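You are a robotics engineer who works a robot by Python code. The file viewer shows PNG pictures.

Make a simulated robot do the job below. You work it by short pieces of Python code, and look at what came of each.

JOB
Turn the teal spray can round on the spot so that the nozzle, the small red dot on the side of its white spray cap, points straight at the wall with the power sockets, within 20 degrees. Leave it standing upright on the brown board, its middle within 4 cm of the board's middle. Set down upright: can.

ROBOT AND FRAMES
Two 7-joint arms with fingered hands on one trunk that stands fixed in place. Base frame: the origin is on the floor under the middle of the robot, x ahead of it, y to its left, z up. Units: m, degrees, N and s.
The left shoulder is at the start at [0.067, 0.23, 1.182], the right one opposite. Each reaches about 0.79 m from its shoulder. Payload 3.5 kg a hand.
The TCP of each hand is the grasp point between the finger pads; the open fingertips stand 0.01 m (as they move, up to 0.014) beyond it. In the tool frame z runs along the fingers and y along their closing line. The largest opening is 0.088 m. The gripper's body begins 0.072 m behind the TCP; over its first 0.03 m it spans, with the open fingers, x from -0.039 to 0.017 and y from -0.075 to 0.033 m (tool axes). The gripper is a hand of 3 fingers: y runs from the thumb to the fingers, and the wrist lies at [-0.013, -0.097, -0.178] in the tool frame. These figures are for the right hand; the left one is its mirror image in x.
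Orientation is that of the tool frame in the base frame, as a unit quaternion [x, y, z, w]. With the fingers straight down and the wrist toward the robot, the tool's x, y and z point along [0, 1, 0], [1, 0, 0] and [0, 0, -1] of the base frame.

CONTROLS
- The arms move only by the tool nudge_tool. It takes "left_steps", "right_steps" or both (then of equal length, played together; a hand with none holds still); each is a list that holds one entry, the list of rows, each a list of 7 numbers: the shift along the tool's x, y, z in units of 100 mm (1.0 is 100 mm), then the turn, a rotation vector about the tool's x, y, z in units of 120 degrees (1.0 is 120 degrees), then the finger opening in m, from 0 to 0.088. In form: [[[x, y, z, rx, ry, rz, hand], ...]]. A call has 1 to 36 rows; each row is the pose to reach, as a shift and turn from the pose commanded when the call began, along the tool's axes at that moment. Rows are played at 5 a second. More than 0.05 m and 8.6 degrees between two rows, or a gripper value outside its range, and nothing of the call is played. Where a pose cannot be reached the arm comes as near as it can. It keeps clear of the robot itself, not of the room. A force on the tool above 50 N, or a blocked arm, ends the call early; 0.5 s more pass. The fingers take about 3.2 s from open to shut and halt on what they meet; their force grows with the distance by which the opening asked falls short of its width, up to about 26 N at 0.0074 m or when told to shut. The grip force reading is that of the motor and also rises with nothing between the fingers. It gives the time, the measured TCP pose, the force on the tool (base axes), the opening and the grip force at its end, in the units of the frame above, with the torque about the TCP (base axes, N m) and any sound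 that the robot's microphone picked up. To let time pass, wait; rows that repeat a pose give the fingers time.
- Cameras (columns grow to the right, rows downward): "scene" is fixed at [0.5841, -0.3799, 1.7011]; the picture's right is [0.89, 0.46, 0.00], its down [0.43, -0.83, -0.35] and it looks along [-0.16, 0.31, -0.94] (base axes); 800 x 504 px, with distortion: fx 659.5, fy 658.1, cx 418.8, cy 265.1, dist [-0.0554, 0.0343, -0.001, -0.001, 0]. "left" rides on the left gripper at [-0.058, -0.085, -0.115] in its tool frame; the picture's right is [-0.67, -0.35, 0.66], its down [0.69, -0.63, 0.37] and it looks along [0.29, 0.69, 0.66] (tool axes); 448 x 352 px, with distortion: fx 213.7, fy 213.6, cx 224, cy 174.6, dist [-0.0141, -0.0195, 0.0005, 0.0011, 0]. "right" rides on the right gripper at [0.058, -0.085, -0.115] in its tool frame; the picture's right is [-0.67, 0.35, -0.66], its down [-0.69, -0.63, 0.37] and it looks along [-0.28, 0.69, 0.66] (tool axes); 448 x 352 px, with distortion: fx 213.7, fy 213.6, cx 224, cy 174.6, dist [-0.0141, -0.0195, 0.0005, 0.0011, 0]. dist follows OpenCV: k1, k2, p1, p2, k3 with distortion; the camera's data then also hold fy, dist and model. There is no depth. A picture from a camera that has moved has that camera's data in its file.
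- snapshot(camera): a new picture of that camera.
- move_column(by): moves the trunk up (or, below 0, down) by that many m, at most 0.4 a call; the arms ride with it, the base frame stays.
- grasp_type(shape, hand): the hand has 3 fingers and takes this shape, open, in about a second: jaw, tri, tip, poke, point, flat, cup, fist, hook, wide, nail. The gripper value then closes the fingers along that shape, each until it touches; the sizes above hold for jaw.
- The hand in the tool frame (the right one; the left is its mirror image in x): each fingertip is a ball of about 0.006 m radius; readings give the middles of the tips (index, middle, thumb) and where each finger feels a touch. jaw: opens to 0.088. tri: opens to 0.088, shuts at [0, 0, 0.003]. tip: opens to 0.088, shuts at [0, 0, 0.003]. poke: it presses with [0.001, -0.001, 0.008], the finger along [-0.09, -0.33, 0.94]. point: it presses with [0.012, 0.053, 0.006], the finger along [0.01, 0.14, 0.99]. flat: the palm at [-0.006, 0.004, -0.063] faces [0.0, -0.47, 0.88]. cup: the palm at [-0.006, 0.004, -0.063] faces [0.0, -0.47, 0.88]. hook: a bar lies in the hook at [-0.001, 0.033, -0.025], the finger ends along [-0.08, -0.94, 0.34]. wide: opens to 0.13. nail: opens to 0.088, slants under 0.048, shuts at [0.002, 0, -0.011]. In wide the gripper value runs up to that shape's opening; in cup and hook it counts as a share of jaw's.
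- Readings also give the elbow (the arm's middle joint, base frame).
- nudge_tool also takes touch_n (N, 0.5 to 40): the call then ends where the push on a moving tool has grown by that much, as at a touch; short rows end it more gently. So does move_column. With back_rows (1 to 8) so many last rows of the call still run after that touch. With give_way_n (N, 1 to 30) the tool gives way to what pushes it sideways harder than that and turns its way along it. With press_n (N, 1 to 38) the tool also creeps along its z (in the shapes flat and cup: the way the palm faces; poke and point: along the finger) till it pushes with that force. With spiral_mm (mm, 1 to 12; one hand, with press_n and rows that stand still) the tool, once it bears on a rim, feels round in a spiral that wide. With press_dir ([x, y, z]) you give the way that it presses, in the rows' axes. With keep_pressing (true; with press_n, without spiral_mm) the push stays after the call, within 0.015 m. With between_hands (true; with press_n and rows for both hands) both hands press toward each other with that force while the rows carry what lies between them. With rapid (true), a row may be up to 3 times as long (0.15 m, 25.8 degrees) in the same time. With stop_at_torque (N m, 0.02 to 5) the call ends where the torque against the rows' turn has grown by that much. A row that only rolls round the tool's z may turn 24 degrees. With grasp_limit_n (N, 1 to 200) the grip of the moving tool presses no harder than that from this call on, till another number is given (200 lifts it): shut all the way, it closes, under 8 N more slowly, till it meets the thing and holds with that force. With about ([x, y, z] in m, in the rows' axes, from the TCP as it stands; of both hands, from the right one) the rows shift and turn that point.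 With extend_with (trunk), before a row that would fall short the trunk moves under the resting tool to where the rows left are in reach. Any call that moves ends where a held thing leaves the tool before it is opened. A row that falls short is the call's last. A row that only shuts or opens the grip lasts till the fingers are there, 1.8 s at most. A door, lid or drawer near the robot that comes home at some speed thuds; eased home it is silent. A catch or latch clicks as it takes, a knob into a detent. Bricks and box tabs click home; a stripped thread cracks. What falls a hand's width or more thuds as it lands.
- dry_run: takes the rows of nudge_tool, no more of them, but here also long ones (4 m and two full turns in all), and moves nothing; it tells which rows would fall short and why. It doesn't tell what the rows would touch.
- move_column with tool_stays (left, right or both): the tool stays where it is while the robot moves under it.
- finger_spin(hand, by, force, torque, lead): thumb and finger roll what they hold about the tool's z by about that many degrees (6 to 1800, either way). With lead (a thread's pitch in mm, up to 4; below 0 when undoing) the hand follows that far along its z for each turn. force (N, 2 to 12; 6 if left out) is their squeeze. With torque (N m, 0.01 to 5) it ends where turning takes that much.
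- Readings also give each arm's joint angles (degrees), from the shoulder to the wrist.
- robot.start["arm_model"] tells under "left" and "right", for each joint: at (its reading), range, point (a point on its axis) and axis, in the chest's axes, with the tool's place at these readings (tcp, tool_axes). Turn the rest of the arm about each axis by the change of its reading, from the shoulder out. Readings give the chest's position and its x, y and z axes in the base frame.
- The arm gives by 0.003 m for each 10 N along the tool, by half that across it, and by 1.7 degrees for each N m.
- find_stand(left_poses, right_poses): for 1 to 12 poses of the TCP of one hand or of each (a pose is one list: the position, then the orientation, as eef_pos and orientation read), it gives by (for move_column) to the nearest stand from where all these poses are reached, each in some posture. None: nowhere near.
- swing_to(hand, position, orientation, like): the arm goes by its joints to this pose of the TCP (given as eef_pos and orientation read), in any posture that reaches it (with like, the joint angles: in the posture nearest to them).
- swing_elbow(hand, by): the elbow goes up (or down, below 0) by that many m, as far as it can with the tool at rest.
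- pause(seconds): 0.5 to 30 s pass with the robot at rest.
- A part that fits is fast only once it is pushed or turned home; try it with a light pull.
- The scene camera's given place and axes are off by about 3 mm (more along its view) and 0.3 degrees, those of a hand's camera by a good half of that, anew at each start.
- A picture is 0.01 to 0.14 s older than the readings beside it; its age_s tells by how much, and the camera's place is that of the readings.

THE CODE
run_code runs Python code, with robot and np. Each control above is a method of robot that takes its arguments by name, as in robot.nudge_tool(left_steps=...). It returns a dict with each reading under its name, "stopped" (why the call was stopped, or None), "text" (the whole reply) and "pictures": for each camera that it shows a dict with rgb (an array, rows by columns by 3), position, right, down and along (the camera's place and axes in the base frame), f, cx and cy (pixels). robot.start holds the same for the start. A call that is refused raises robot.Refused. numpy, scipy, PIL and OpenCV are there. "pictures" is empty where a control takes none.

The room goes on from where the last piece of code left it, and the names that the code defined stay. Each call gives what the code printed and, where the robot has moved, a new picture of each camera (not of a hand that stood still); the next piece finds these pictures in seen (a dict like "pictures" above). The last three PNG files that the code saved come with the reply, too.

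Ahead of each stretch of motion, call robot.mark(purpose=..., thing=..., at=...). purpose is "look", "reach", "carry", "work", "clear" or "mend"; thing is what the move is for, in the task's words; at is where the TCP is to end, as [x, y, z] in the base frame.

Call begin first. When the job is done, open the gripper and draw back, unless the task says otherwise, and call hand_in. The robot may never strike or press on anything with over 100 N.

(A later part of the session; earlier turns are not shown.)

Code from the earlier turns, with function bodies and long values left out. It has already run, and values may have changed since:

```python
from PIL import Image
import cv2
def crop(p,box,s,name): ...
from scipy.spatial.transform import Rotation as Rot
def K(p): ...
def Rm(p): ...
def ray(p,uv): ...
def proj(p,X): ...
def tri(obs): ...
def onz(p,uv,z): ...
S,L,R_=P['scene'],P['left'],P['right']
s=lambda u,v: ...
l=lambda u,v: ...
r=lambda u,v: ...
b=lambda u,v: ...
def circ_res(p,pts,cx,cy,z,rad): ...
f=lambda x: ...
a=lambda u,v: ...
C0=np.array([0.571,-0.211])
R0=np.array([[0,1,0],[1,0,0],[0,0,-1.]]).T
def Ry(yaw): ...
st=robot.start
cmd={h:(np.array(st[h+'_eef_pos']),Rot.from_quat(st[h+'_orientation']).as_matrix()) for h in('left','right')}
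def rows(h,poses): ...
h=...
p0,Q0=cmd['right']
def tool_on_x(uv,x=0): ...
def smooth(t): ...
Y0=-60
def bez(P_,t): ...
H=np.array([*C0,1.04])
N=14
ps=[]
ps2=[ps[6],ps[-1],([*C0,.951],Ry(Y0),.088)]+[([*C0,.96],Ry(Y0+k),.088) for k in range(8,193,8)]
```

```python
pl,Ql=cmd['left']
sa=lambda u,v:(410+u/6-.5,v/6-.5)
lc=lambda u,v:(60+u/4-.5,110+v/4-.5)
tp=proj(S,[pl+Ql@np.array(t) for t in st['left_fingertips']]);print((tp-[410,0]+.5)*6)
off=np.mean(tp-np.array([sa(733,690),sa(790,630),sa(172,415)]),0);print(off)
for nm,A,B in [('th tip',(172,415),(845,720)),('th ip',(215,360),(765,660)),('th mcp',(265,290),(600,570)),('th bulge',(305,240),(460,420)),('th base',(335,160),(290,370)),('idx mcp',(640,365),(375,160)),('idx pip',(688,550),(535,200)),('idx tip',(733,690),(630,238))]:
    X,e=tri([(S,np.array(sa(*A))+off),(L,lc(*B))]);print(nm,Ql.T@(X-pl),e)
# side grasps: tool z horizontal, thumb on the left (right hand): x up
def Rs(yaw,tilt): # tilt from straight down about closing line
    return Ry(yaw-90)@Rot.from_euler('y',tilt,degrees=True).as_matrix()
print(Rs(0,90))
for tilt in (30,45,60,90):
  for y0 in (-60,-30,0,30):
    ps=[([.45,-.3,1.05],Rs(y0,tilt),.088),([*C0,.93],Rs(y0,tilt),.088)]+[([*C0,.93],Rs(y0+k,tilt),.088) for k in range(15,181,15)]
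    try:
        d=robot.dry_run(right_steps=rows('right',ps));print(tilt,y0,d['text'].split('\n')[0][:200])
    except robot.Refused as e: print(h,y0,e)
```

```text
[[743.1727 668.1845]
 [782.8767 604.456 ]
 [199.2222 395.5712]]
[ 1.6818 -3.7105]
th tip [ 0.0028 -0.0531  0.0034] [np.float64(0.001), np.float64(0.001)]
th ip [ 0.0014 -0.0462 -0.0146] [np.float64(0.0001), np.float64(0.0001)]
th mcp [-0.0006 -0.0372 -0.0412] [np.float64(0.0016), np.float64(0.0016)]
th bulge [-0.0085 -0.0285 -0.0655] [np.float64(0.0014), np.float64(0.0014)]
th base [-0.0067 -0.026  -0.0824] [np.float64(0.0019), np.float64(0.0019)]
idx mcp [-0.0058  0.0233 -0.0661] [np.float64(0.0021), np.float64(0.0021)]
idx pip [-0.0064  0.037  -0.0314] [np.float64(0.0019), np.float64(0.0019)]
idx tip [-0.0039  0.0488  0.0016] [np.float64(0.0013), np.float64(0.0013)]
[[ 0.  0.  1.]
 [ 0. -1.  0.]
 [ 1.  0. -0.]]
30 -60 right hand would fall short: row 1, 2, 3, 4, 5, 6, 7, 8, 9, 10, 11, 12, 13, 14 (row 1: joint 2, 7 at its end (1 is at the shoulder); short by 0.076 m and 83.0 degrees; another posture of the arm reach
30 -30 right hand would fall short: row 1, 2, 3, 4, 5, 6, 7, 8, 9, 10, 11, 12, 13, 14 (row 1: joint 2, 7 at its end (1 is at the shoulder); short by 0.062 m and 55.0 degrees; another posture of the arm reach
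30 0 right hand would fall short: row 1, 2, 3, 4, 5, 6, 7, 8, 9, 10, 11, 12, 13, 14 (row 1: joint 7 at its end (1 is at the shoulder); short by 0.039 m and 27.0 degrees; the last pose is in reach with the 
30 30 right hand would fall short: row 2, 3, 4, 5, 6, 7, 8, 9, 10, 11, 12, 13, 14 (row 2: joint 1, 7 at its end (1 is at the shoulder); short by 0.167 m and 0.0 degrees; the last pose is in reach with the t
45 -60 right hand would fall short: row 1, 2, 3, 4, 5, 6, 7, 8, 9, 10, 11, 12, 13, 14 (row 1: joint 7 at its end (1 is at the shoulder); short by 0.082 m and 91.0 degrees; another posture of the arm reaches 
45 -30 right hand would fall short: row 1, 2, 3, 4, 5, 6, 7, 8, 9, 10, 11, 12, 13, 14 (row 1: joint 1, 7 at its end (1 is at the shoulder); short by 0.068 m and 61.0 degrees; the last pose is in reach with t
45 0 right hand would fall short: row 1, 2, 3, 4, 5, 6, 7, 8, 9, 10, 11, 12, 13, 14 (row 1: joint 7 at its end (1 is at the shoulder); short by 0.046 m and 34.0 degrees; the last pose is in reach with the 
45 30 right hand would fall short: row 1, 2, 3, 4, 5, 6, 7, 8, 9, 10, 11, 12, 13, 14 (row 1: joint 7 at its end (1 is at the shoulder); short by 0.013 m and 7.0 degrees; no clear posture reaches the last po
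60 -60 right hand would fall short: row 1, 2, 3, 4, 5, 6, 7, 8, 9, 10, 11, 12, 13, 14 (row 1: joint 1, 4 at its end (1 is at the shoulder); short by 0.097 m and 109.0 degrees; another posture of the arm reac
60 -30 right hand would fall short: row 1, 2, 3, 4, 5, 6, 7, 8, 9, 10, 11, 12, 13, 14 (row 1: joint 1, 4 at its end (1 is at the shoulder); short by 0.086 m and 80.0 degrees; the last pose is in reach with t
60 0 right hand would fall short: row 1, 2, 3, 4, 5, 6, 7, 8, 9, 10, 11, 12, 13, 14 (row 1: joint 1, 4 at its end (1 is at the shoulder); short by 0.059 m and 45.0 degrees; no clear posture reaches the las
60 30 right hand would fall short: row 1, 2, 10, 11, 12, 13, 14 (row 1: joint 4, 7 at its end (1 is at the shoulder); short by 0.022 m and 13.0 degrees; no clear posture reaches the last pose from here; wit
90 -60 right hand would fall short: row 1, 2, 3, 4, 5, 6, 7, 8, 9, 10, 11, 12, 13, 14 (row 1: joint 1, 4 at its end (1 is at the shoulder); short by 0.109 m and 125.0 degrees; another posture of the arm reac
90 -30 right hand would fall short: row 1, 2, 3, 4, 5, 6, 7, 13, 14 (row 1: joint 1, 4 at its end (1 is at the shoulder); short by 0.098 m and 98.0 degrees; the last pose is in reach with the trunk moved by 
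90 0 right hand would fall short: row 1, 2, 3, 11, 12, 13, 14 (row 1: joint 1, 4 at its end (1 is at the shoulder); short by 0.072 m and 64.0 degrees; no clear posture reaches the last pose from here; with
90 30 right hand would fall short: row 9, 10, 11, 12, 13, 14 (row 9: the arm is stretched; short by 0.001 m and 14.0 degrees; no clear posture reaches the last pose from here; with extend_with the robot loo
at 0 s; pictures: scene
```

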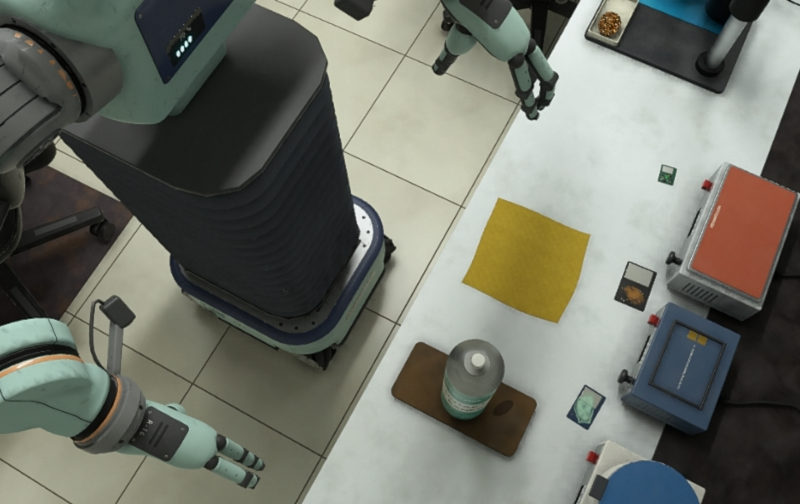

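```python
def go(h,poses,**kw):
    d=robot.nudge_tool(**{h+'_steps':rows(h,poses)},**kw)
    if d['stopped'] is None: cmd[h]=(np.array(poses[-1][0],float),poses[-1][1])
    else: cmd[h]=(np.array(d[h+'_eef_pos']),Rot.from_quat(d[h+'_orientation']).as_matrix())
    print(d['text']);return d
H=np.array([*C0,1.005])
N=16;ps=[]
for i in range(1,N+1):
    t=smooth(i/N)
    ps.append((bez([p0,[.45,-.34,1.07],[*C0,1.10],H],t),Ry(Y0*min(1,t*1.05)),.088))
for q in ps: print(q[0])
print(robot.dry_run(right_steps=rows('right',ps))['text'])
robot.mark(purpose='reach',thing='teal spray can',at=[*C0,.956])
d=go('right',ps)
```

```text
[ 0.3786 -0.4135  1.0352]
[ 0.3859 -0.406   1.0386]
[ 0.3976 -0.3938  1.0437]
[ 0.4135 -0.3772  1.05  ]
[ 0.433  -0.3569  1.0566]
[ 0.4551 -0.3337  1.0626]
[ 0.4783 -0.3092  1.0669]
[ 0.5013 -0.285   1.0686]
[ 0.5223 -0.2628  1.0669]
[ 0.54   -0.244   1.0614]
[ 0.5536 -0.2295  1.0524]
[ 0.5628 -0.2198  1.0408]
[ 0.568  -0.2142  1.0282]
[ 0.5703 -0.2117  1.0166]
[ 0.571  -0.211   1.0082]
[ 0.571 -0.211  1.005]
every row is in reach
right fingertips at the last pose, as now bent (base frame): [[0.599, -0.25, 1.004], [0.587, -0.258, 1.003], [0.545, -0.166, 1.005]]
clock: 4.9
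left_eef_pos: [0.4678, -0.0114, 1.1769]
left_orientation: [0.707, 0.707, 0.0, -0.002]
left_force: [0.4, -1.0, 0.1]
left_wrist_torque: [0.03, 0.0, 0.02]
left_grip_width: 0.0875
left_grip_force: 0.0
left_shape: jaw
left_fingertips: [[-0.0052, 0.0487, 0.002], [0.0096, 0.0493, 0.0034], [0.0005, -0.0496, 0.0006]]
left_joint angles: [140.4, 44.2, -97.0, 101.8, -108.8, 86.4, -119.3]
left_elbow: [0.278, 0.2714, 1.3935]
right_eef_pos: [0.57, -0.2098, 1.0055]
right_orientation: [0.966, 0.26, 0.0, 0.001]
right_force: [0.3, -0.7, 0.1]
right_wrist_torque: [0.01, 0.0, 0.01]
right_grip_width: 0.0877
right_grip_force: 0.1
right_shape: jaw
right_fingertips: [[0.0045, 0.0492, 0.001], [-0.0089, 0.05, 0.0027], [-0.0006, -0.0499, 0.0013]]
right_joint angles: [94.7, 51.7, -77.8, 93.1, 112.7, -132.1, 166.2]
right_elbow: [0.3447, -0.3687, 1.2048]
right joints allow a turn about the tool's z of: [40.0, -190.0]
trunk travel left (down, up): [-0.232, 0.223]
chest position: [0.0138, -0.0014, 1.1564]
chest axes: [[0.9909, 0.0001, -0.135], [0.0, 1.0, 0.0006], [0.135, -0.0006, 0.9909]]
at 5 s; pictures: scene, right
```

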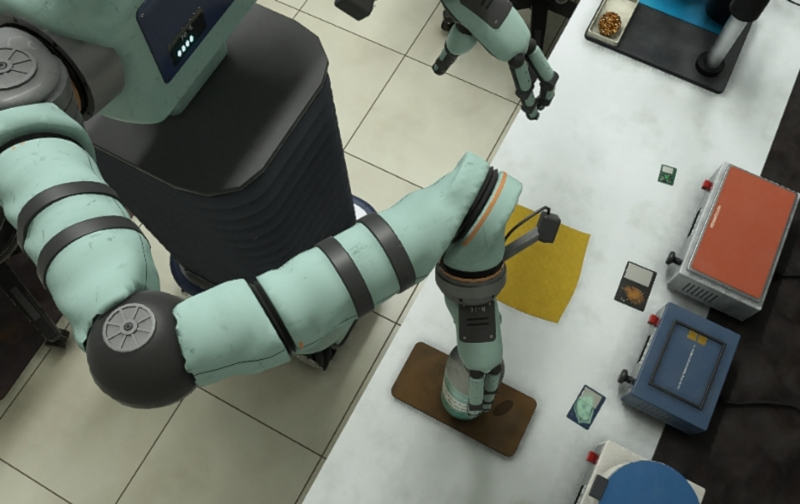

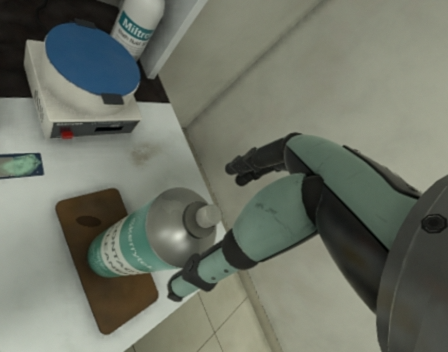

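```python
R1=seen['right']
from PIL import ImageDraw
def overlay(p,box,sc,name,circs):
    im=Image.fromarray(np.asarray(p['rgb']).astype('uint8')).crop(box);im=im.resize((im.width*sc,im.height*sc),Image.BICUBIC)
    dr=ImageDraw.Draw(im)
    for (x,y,z,rad) in circs:
        th=np.radians(np.arange(0,360,10));uv=proj(p,np.c_[x+rad*np.cos(th),y+rad*np.sin(th),z+0*th]);uv=(uv-box[:2]+.5)*sc
        for u,v in uv: dr.ellipse([u-1.5,v-1.5,u+1.5,v+1.5],fill='blue')
    im.save(name)
overlay(R1,(75,170,245,300),7,'a.png',[(*C0,.9674,.033),(*C0,1.002,.0072),(*C0,.765,.033)])
crop(R1,(175,195,235,245),16,'b.png')
print(R1['position'])
```

```text
[ 0.5779 -0.1064  1.1215]
at 5 s; pictures: a.png, b.png
```

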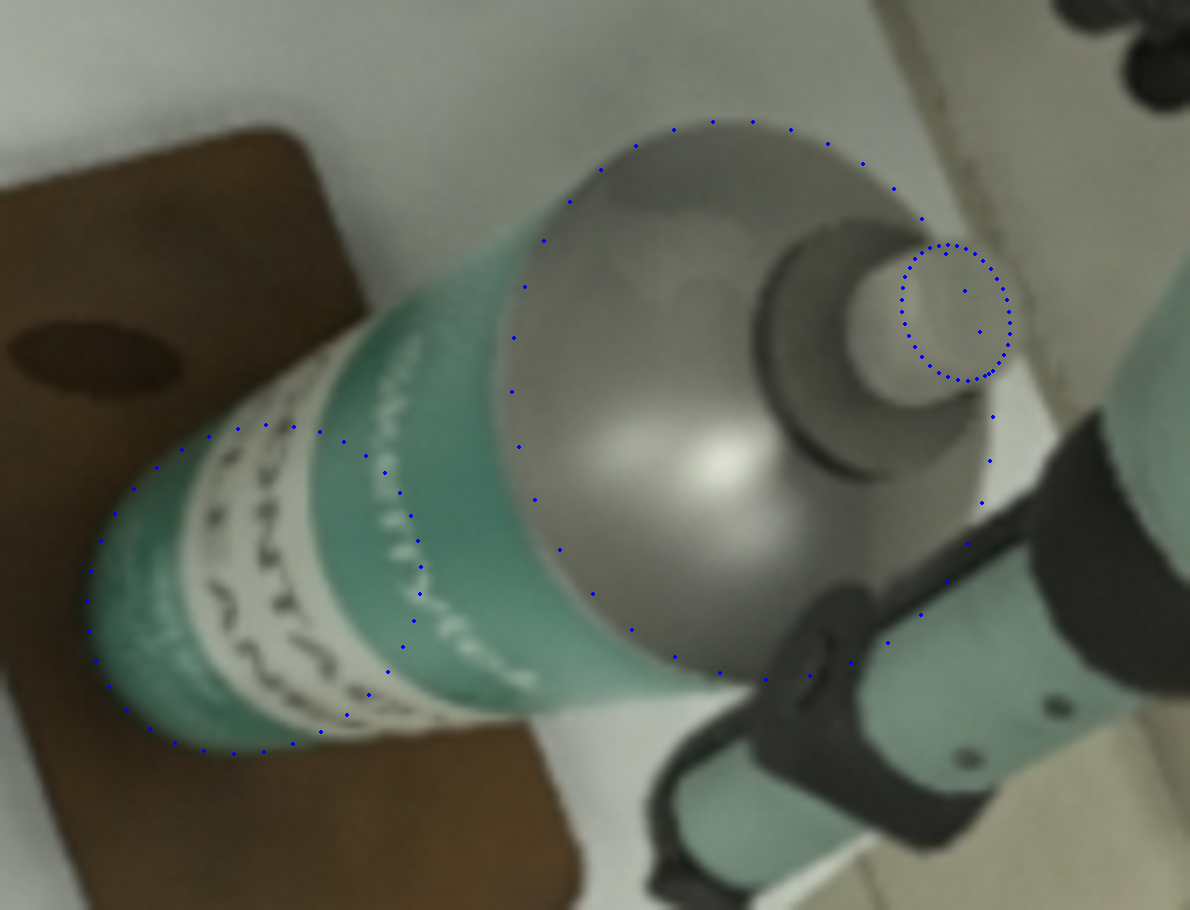

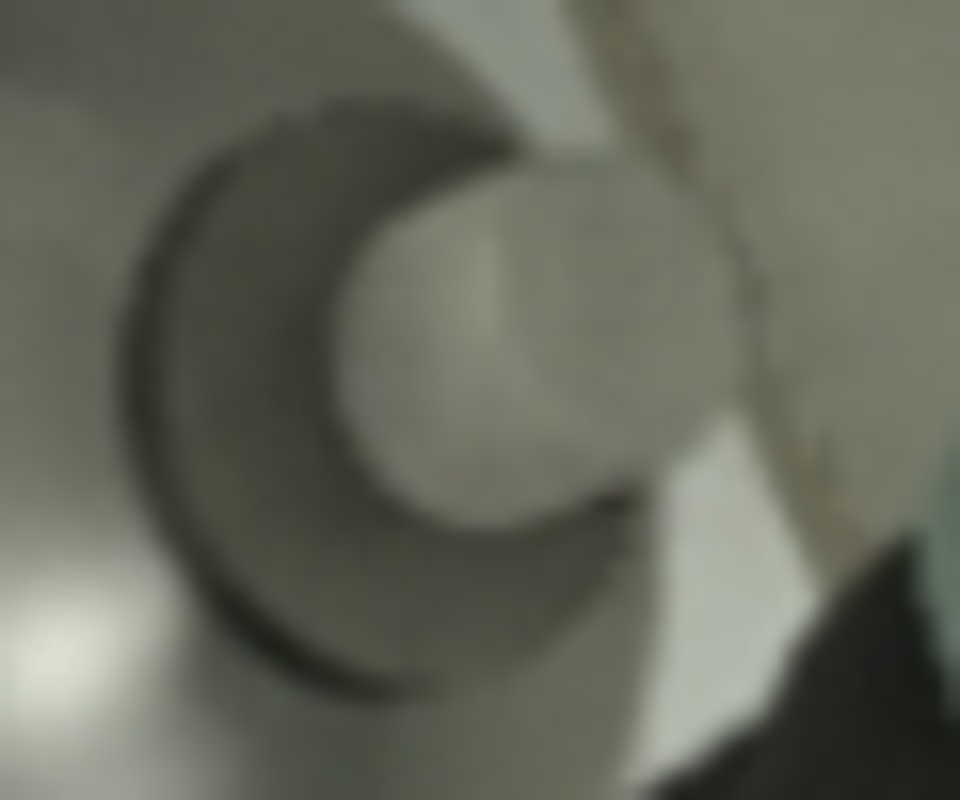

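```python
G=np.array([.5727,-.2112,.954])
robot.mark(purpose='reach',thing='teal spray can',at=list(G))
ps=[(H+(G-H)*t,Ry(Y0),.088) for t in (.2,.4,.6,.8,.93,1)]
d=go('right',ps,touch_n=4)
if d['stopped'] is None:
    d=go('right',[(G,Ry(Y0),.05),(G,Ry(Y0),.05),(G,Ry(Y0),.05)])
```

```text
clock: 7.4
left_eef_pos: [0.4679, -0.0114, 1.1769]
left_orientation: [0.707, 0.707, 0.0, -0.002]
left_force: [-0.1, 0.3, -0.8]
left_wrist_torque: [0.0, 0.0, -0.01]
left_grip_width: 0.0875
left_grip_force: 0.0
left_shape: jaw
left_fingertips: [[-0.0052, 0.0487, 0.002], [0.0096, 0.0493, 0.0034], [0.0005, -0.0496, 0.0006]]
left_joint angles: [140.4, 44.2, -97.0, 101.8, -108.8, 86.4, -119.2]
left_elbow: [0.278, 0.2714, 1.3935]
right_eef_pos: [0.5705, -0.2101, 0.9539]
right_orientation: [0.966, 0.26, 0.0, 0.001]
right_force: [0.2, -0.1, 0.1]
right_wrist_torque: [0.0, -0.02, -0.03]
right_grip_width: 0.0877
right_grip_force: 0.0
right_shape: jaw
right_fingertips: [[0.0045, 0.0492, 0.001], [-0.0089, 0.05, 0.0027], [-0.0006, -0.0499, 0.0013]]
right_joint angles: [88.9, 49.4, -78.4, 92.1, 104.5, -127.0, 164.7]
right_elbow: [0.3428, -0.3643, 1.173]
right joints allow a turn about the tool's z of: [10.0, -200.0]
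trunk travel left (down, up): [-0.232, 0.223]
chest position: [0.0138, -0.0014, 1.1564]
chest axes: [[0.9908, 0.0001, -0.135], [0.0, 1.0, 0.0006], [0.135, -0.0006, 0.9908]]
clock: 9.1
left_eef_pos: [0.4679, -0.0113, 1.1769]
left_orientation: [0.707, 0.707, 0.0, -0.002]
left_force: [-0.2, -0.2, -0.5]
left_mean force: [-0.11, -0.01, 0.17]
left_wrist_torque: [0.0, -0.01, 0.0]
left_grip_width: 0.0875
left_grip_force: 0.1
left_shape: jaw
left_fingertips: [[-0.0052, 0.0487, 0.002], [0.0096, 0.0493, 0.0034], [0.0005, -0.0496, 0.0006]]
left_joint angles: [140.4, 44.2, -97.0, 101.8, -108.8, 86.4, -119.2]
left_elbow: [0.278, 0.2714, 1.3935]
right_eef_pos: [0.5703, -0.21, 0.9536]
right_orientation: [0.966, 0.26, -0.001, 0.0]
right_force: [-0.8, 0.1, 0.5]
right_mean force: [0.02, 0.4, -0.02]
right_wrist_torque: [0.06, 0.03, 0.0]
right_grip_width: 0.055
right_grip_force: 20.2
right_shape: jaw
right_fingertips: [[0.0049, 0.0349, 0.0032], [-0.0091, 0.0352, 0.0031], [-0.0005, -0.0361, 0.0029]]
right_touch: [[0.0052, 0.0314, 0.0033], [-0.0079, 0.0326, 0.0031], [0.0001, -0.0327, 0.0032]]
right_joint angles: [88.9, 49.5, -78.4, 92.1, 104.5, -127.0, 164.8]
right_elbow: [0.344, -0.3662, 1.1722]
right joints allow a turn about the tool's z of: [10.0, -200.0]
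trunk travel left (down, up): [-0.232, 0.223]
chest position: [0.0139, -0.0013, 1.1564]
chest axes: [[0.9908, 0.0001, -0.1351], [0.0, 1.0, 0.0005], [0.1351, -0.0005, 0.9908]]
at 9 s; pictures: scene, right
```

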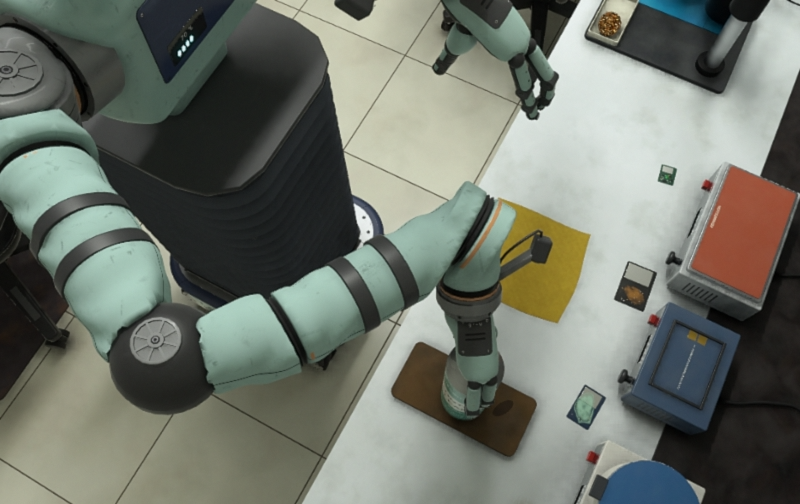

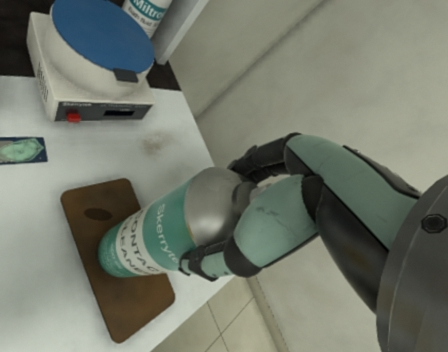

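```python
R2=seen['right']
U=G+[0,0,.011]
robot.mark(purpose='carry',thing='teal spray can',at=list(U))
d=go('right',[(G+(U-G)*t,Ry(Y0),.05) for t in (.3,.7,1)])
TURN=178
N=30
def trap(N,a=4):
    v=np.minimum(1,np.minimum(np.arange(1,N+1),np.arange(N,0,-1))/a);return np.cumsum(v)/v.sum()
pt=[(U,Ry(Y0+TURN*t),.05) for t in trap(N)]
print(robot.dry_run(right_steps=rows('right',pt))['text'])
```

```text
clock: 10.2
left_eef_pos: [0.4682, -0.0116, 1.1769]
left_orientation: [0.707, 0.707, 0.0, -0.002]
left_force: [0.0, -0.5, 0.5]
left_wrist_torque: [-0.03, 0.02, 0.01]
left_grip_width: 0.0875
left_grip_force: 0.1
left_shape: jaw
left_fingertips: [[-0.0052, 0.0487, 0.002], [0.0096, 0.0493, 0.0034], [0.0005, -0.0496, 0.0006]]
left_joint angles: [140.4, 44.2, -97.0, 101.8, -108.8, 86.4, -119.2]
left_elbow: [0.278, 0.2714, 1.3935]
right_eef_pos: [0.5724, -0.2099, 0.9646]
right_orientation: [0.966, 0.26, 0.0, 0.001]
right_force: [0.3, -0.2, -4.3]
right_wrist_torque: [-0.04, 0.02, 0.04]
right_grip_width: 0.0553
right_grip_force: 23.1
right_shape: jaw
right_fingertips: [[0.0057, 0.0347, 0.0034], [-0.0101, 0.0359, 0.0029], [-0.0005, -0.0361, 0.0029]]
right_touch: [[0.005, 0.0319, 0.003], [-0.0094, 0.0316, 0.0031], [0.0002, -0.031, 0.0022]]
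right_joint angles: [90.2, 49.8, -78.4, 92.1, 106.0, -127.8, 164.9]
right_elbow: [0.346, -0.367, 1.1782]
right joints allow a turn about the tool's z of: [40.0, -200.0]
trunk travel left (down, up): [-0.232, 0.223]
chest position: [0.0146, -0.001, 1.1567]
chest axes: [[0.9908, 0.0001, -0.1356], [0.0, 1.0, 0.0008], [0.1356, -0.0008, 0.9908]]
every row is in reach
right fingertips at the last pose, as now bent (base frame): [[0.55, -0.182, 0.963], [0.564, -0.174, 0.963], [0.588, -0.242, 0.963]]
at 10 s; pictures: scene, right
```

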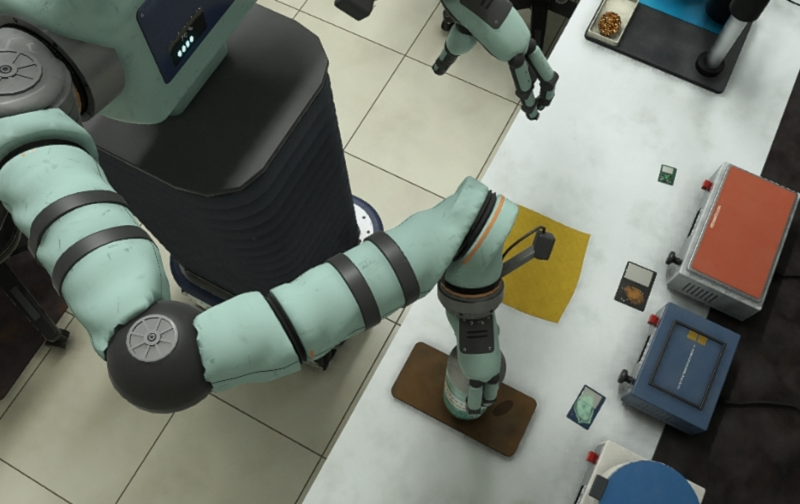

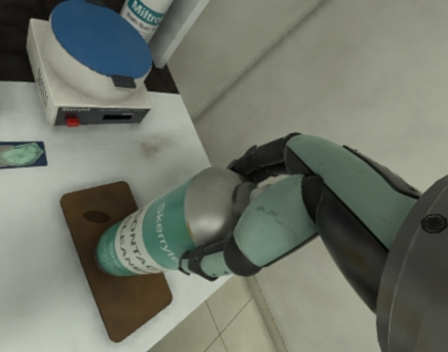

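```python
R3=seen['right']
U2=np.array([.5705,-.211,U[2]])
pt=[(U+(U2-U)*t,Ry(Y0+TURN*t),.05) for t in trap(N)]
robot.mark(purpose='work',thing='teal spray can',at=list(U2))
d=go('right',pt)
```

```text
clock: 16.9
left_eef_pos: [0.4682, -0.0119, 1.1768]
left_orientation: [0.707, 0.707, 0.0, -0.002]
left_force: [0.2, 0.3, 0.2]
left_wrist_torque: [0.01, 0.01, 0.01]
left_grip_width: 0.0875
left_grip_force: 0.1
left_shape: jaw
left_fingertips: [[-0.0052, 0.0487, 0.002], [0.0096, 0.0493, 0.0034], [0.0005, -0.0496, 0.0006]]
left_joint angles: [140.5, 44.3, -97.0, 101.9, -108.8, 86.4, -119.2]
left_elbow: [0.278, 0.2714, 1.3935]
right_eef_pos: [0.5693, -0.2094, 0.9662]
right_orientation: [-0.24, 0.971, 0.001, -0.001]
right_force: [-0.8, 0.5, -4.9]
right_wrist_torque: [-0.01, -0.01, 0.0]
right_grip_width: 0.0562
right_grip_force: 22.4
right_shape: jaw
right_fingertips: [[0.0046, 0.0347, 0.0024], [-0.0085, 0.0367, 0.003], [-0.0005, -0.0361, 0.0029]]
right_touch: [[0.0046, 0.0312, 0.0032], [-0.0091, 0.0322, 0.0022], [0.0004, -0.0326, 0.0033]]
right_joint angles: [77.5, 43.8, -48.1, 51.8, 153.0, -125.4, -48.2]
right_elbow: [0.3424, -0.3583, 1.1208]
right joints allow a turn about the tool's z of: [220.0, -20.0]
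trunk travel left (down, up): [-0.232, 0.223]
chest position: [0.015, -0.0013, 1.1563]
chest axes: [[0.9907, 0.0002, -0.1362], [0.0, 1.0, 0.001], [0.1362, -0.001, 0.9907]]
at 17 s; pictures: scene, right
```

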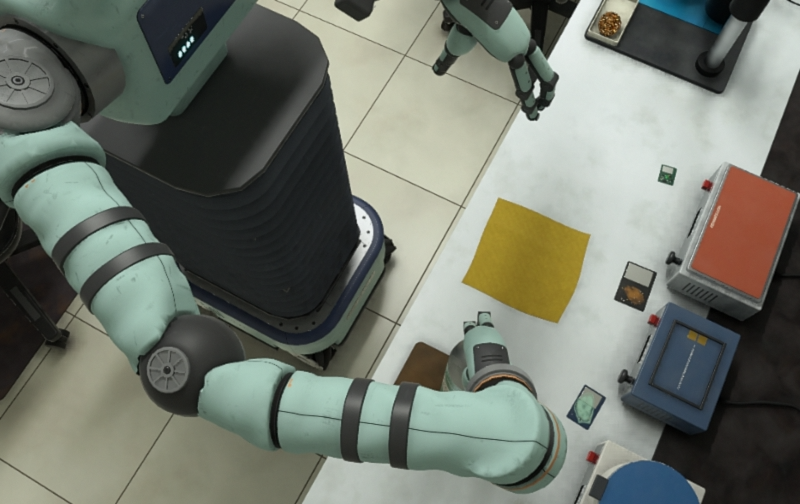

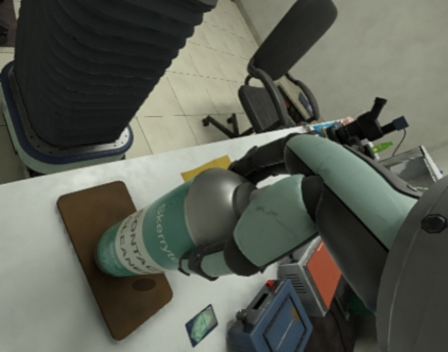

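```python
R4=seen['right']
Y1=Y0+TURN
D=np.array([.5710,-.2115,.9510])
robot.mark(purpose='carry',thing='teal spray can',at=[.571,-.2115,.953])
d=go('right',[(U2+(D-U2)*t,Ry(Y1),.05) for t in (.2,.42,.6,.72,.82,.91,1)],touch_n=3.5)
```

```text
clock: 18.8
left_eef_pos: [0.4682, -0.0119, 1.1767]
left_orientation: [0.707, 0.707, 0.0, -0.002]
left_force: [-0.2, -0.2, 1.1]
left_wrist_torque: [-0.01, 0.02, 0.01]
left_grip_width: 0.0875
left_grip_force: 0.0
left_shape: jaw
left_fingertips: [[-0.0052, 0.0487, 0.002], [0.0096, 0.0493, 0.0034], [0.0005, -0.0496, 0.0006]]
left_joint angles: [140.5, 44.2, -97.0, 101.8, -108.8, 86.4, -119.3]
left_elbow: [0.278, 0.2714, 1.3935]
right_eef_pos: [0.5701, -0.2119, 0.9558]
right_orientation: [-0.24, 0.971, 0.001, -0.001]
right_force: [-0.1, -1.4, -2.6]
right_wrist_torque: [-0.01, -0.01, -0.04]
right_grip_width: 0.0561
right_grip_force: 22.2
right_shape: jaw
right_fingertips: [[0.0046, 0.0347, 0.0024], [-0.0085, 0.0367, 0.003], [-0.0005, -0.0361, 0.0029]]
right_touch: [[0.0047, 0.0317, 0.0027], [-0.0093, 0.0325, 0.0033], [0.0001, -0.033, 0.0029]]
right_joint angles: [76.6, 43.1, -47.8, 50.9, 151.5, -124.7, -49.6]
right_elbow: [0.3446, -0.355, 1.1176]
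right joints allow a turn about the tool's z of: [180.0, -20.0]
trunk travel left (down, up): [-0.232, 0.223]
chest position: [0.0148, -0.0012, 1.1563]
chest axes: [[0.9907, 0.0001, -0.136], [0.0, 1.0, 0.001], [0.136, -0.001, 0.9907]]
stopped in row 7 (right hand): the force on the tool changed by as much as was asked; the commanded pose now lies on the row's line, as far along as the tool got
at 19 s; pictures: scene, right
```

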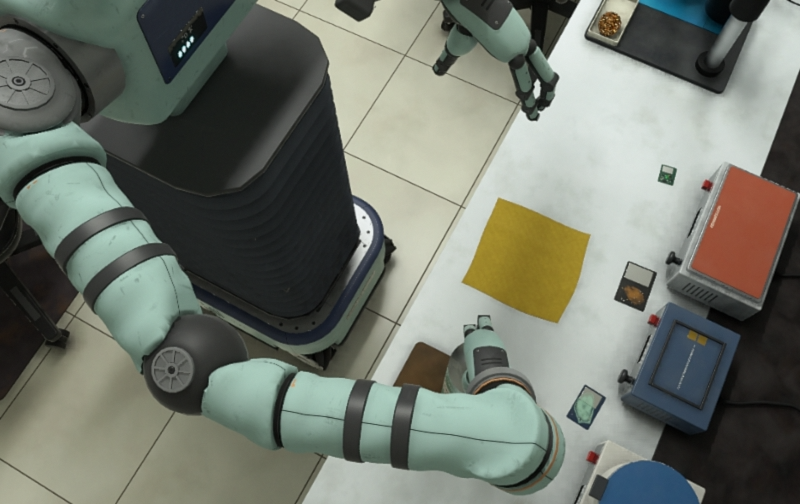

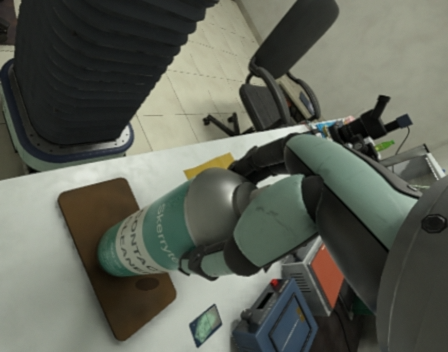

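```python
pc,Qc=cmd['right']
A=pc+[0,0,-.001]
E=np.array([.47,-.37,1.07])
ps=[(A,Qc,.05),(A,Qc,.088)]
M=16
for i in range(1,M+1):
    t=smooth(i/M)
    p=bez([A,A+[0,0,.07],A+[0,0,.12],A+[0,0,.14],E],t)
    yw=-50*smooth(max(0,(t-.35)/.65))
    ps.append((p,Rot.from_euler('z',yw,degrees=True).as_matrix()@Qc,.088));print(p,yw)
dr=robot.dry_run(right_steps=rows('right',ps))['text'];print(dr)
if dr.startswith('every'):
    robot.mark(purpose='clear',thing='teal spray can',at=list(E))
    d=go('right',ps)
```

```text
[ 0.5701 -0.2119  0.9579] 0
[ 0.5701 -0.2119  0.9666] 0
[ 0.5701 -0.2119  0.9796] 0
[ 0.57   -0.212   0.9955] 0
[ 0.5698 -0.2124  1.0128] 0
[ 0.5691 -0.2135  1.0301] 0
[ 0.5674 -0.2162  1.046 ] -1.076412570913326
[ 0.5638 -0.2218  1.0595] -6.759217114246701
[ 0.5577 -0.2315  1.0697] -15.767514818586648
[ 0.5482 -0.2464  1.0763] -25.991355434134704
[ 0.5353 -0.2669  1.0793] -35.444910771734456
[ 0.5194 -0.292   1.0792] -42.72134231338188
[ 0.5021 -0.3192  1.0769] -47.262563437738905
[ 0.4861 -0.3445  1.0738] -49.37339213201552
[ 0.4744 -0.363   1.0711] -49.95573821851054
[ 0.47 -0.37  1.07] -50.0
every row is in reach
right fingertips at the last pose, as now bent (base frame): [[0.479, -0.334, 1.067], [0.492, -0.338, 1.067], [0.457, -0.402, 1.067]]
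Traceback (most recent call last):
  File "code14", line 14, in <module>
    d=go('right',ps)
  File "code8", line 2, in go
    d=robot.nudge_tool(**{h+'_steps':rows(h,poses)},**kw)
Refused: row 11 steps farther than a row can; nothing moved
at 19 s; pictures: scene
```

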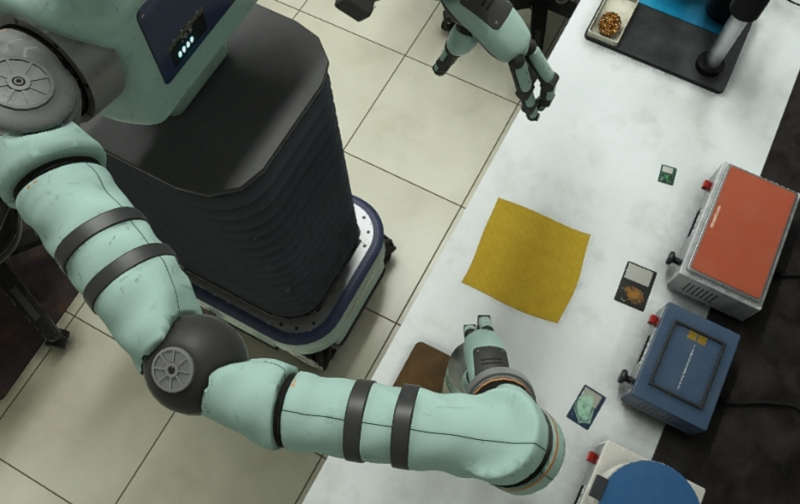

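```python
ps=[(A,Qc,.05),(A,Qc,.088)]
for i in range(1,M+1):
    t=smooth(i/M)
    p=bez([A,A+[0,0,.07],A+[0,0,.12],A+[0,0,.14],E],t)
    yw=-48*smooth(max(0,(i-6)/(M-6)))
    ps.append((p,Rot.from_euler('z',yw,degrees=True).as_matrix()@Qc,.088))
dr=robot.dry_run(right_steps=rows('right',ps))['text'];print(dr)
if dr.startswith('every'):
    robot.mark(purpose='clear',thing='teal spray can',at=list(E))
    d=go('right',ps)
```

```text
every row is in reach
right fingertips at the last pose, as now bent (base frame): [[0.477, -0.334, 1.067], [0.491, -0.338, 1.067], [0.458, -0.402, 1.067]]
clock: 23.8
left_eef_pos: [0.4683, -0.0118, 1.1767]
left_orientation: [0.707, 0.707, 0.0, -0.002]
left_force: [-1.0, 0.1, 0.3]
left_wrist_torque: [0.01, -0.03, -0.03]
left_grip_width: 0.0875
left_grip_force: 0.1
left_shape: jaw
left_fingertips: [[-0.0052, 0.0487, 0.002], [0.0096, 0.0493, 0.0034], [0.0005, -0.0496, 0.0006]]
left_joint angles: [140.3, 44.3, -97.0, 101.7, -108.8, 86.3, -119.4]
left_elbow: [0.275, 0.2735, 1.3925]
right_eef_pos: [0.4706, -0.3669, 1.0702]
right_orientation: [0.173, 0.985, -0.001, 0.0]
right_force: [0.1, -0.4, 0.2]
right_wrist_torque: [0.0, -0.01, 0.01]
right_grip_width: 0.0826
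right_grip_force: 0.1
right_shape: jaw
right_fingertips: [[0.0051, 0.0486, 0.0021], [-0.0102, 0.0488, 0.0033], [0.0004, -0.0515, 0.0009]]
right_joint angles: [56.7, 90.7, -34.9, 91.8, 153.3, -93.2, -24.8]
right_elbow: [0.1706, -0.5183, 1.1939]
right joints allow a turn about the tool's z of: [140.0, -20.0]
trunk travel left (down, up): [-0.232, 0.223]
chest position: [0.0139, -0.0018, 1.1545]
chest axes: [[0.9908, 0.0002, -0.135], [0.0, 1.0, 0.0015], [0.135, -0.0015, 0.9908]]
at 24 s; pictures: scene, right
```

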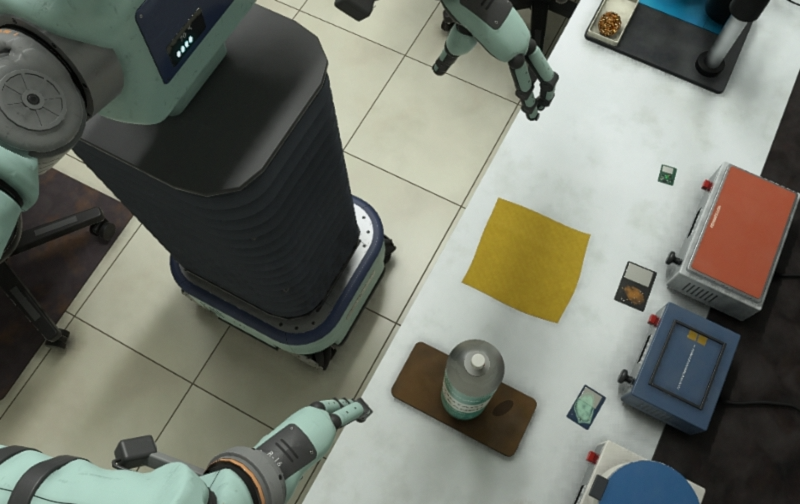

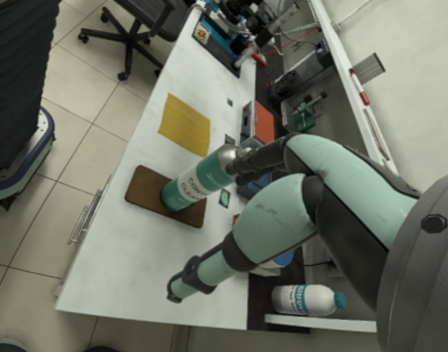

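```python
L2=robot.snapshot(camera='left')['pictures']['left'];S2=robot.snapshot(camera='scene')['pictures']['scene']
def cr(p,box,s_):
    im=Image.fromarray(np.asarray(p['rgb']).astype('uint8')).crop(box);return np.array(im.resize((im.width*s_,im.height*s_),Image.BICUBIC))
Image.fromarray(np.hstack([cr(L,(340,70,448,220),6),cr(L2,(340,70,448,220),6)])).save('a.png')
Image.fromarray(np.hstack([cr(S,(430,330,520,430),8),cr(S2,(430,330,520,430),8)])).save('b.png')
def unwrap(p,c,a0,a1):
    th=np.radians(np.arange(a0,a1,.25));zz=np.arange(.97,.76,-.0005)
    T,Z=np.meshgrid(th,zz);uv=proj(p,np.c_[c[0]+.033*np.cos(T.ravel()),c[1]+.033*np.sin(T.ravel()),Z.ravel()]).reshape(*T.shape,2).astype('float32')
    return cv2.remap(np.asarray(p['rgb']).astype('uint8'),uv[...,0],uv[...,1],cv2.INTER_CUBIC)
Image.fromarray(np.vstack([unwrap(L,(.571,-.209),70,220),unwrap(L2,(.571,-.209),70,220)])).save('c.png')
```

```text
at 24 s; pictures: a.png, b.png, c.png
```

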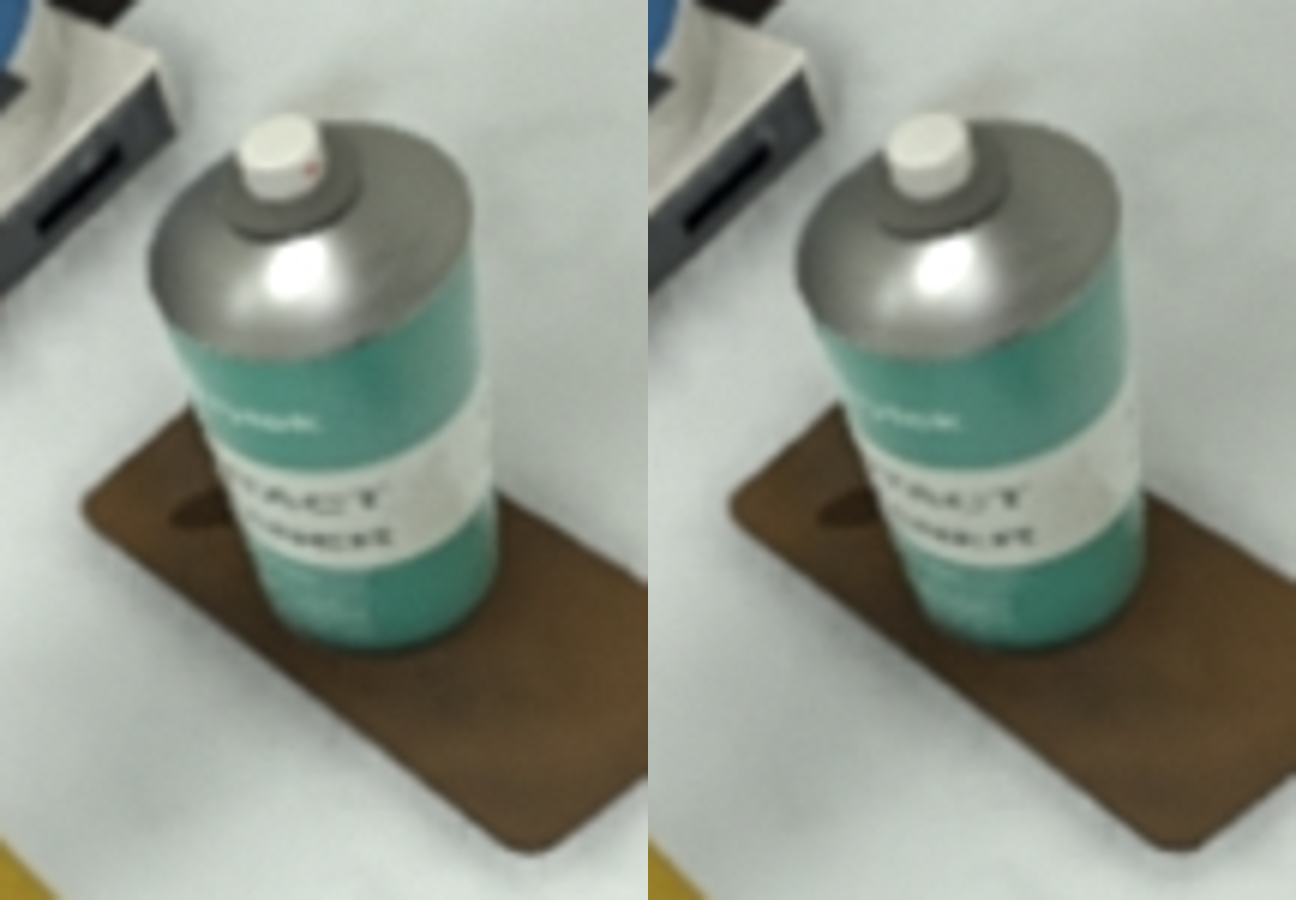

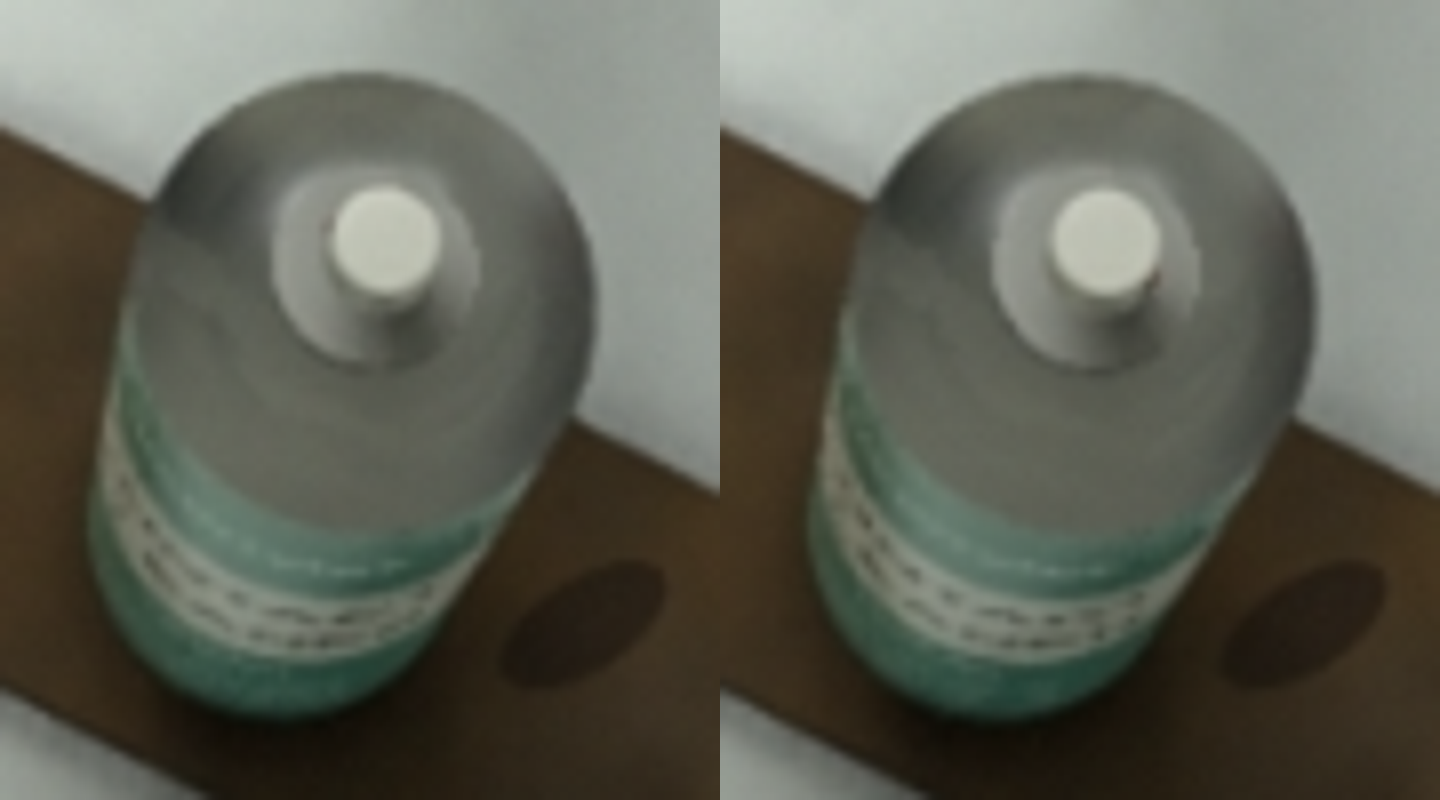

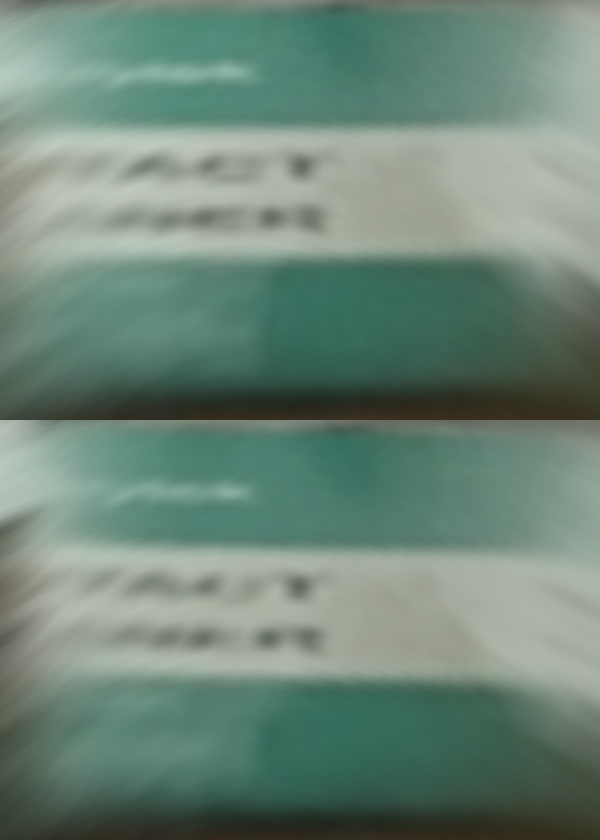

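Request:
hand_in()

```text
Handed in.
```

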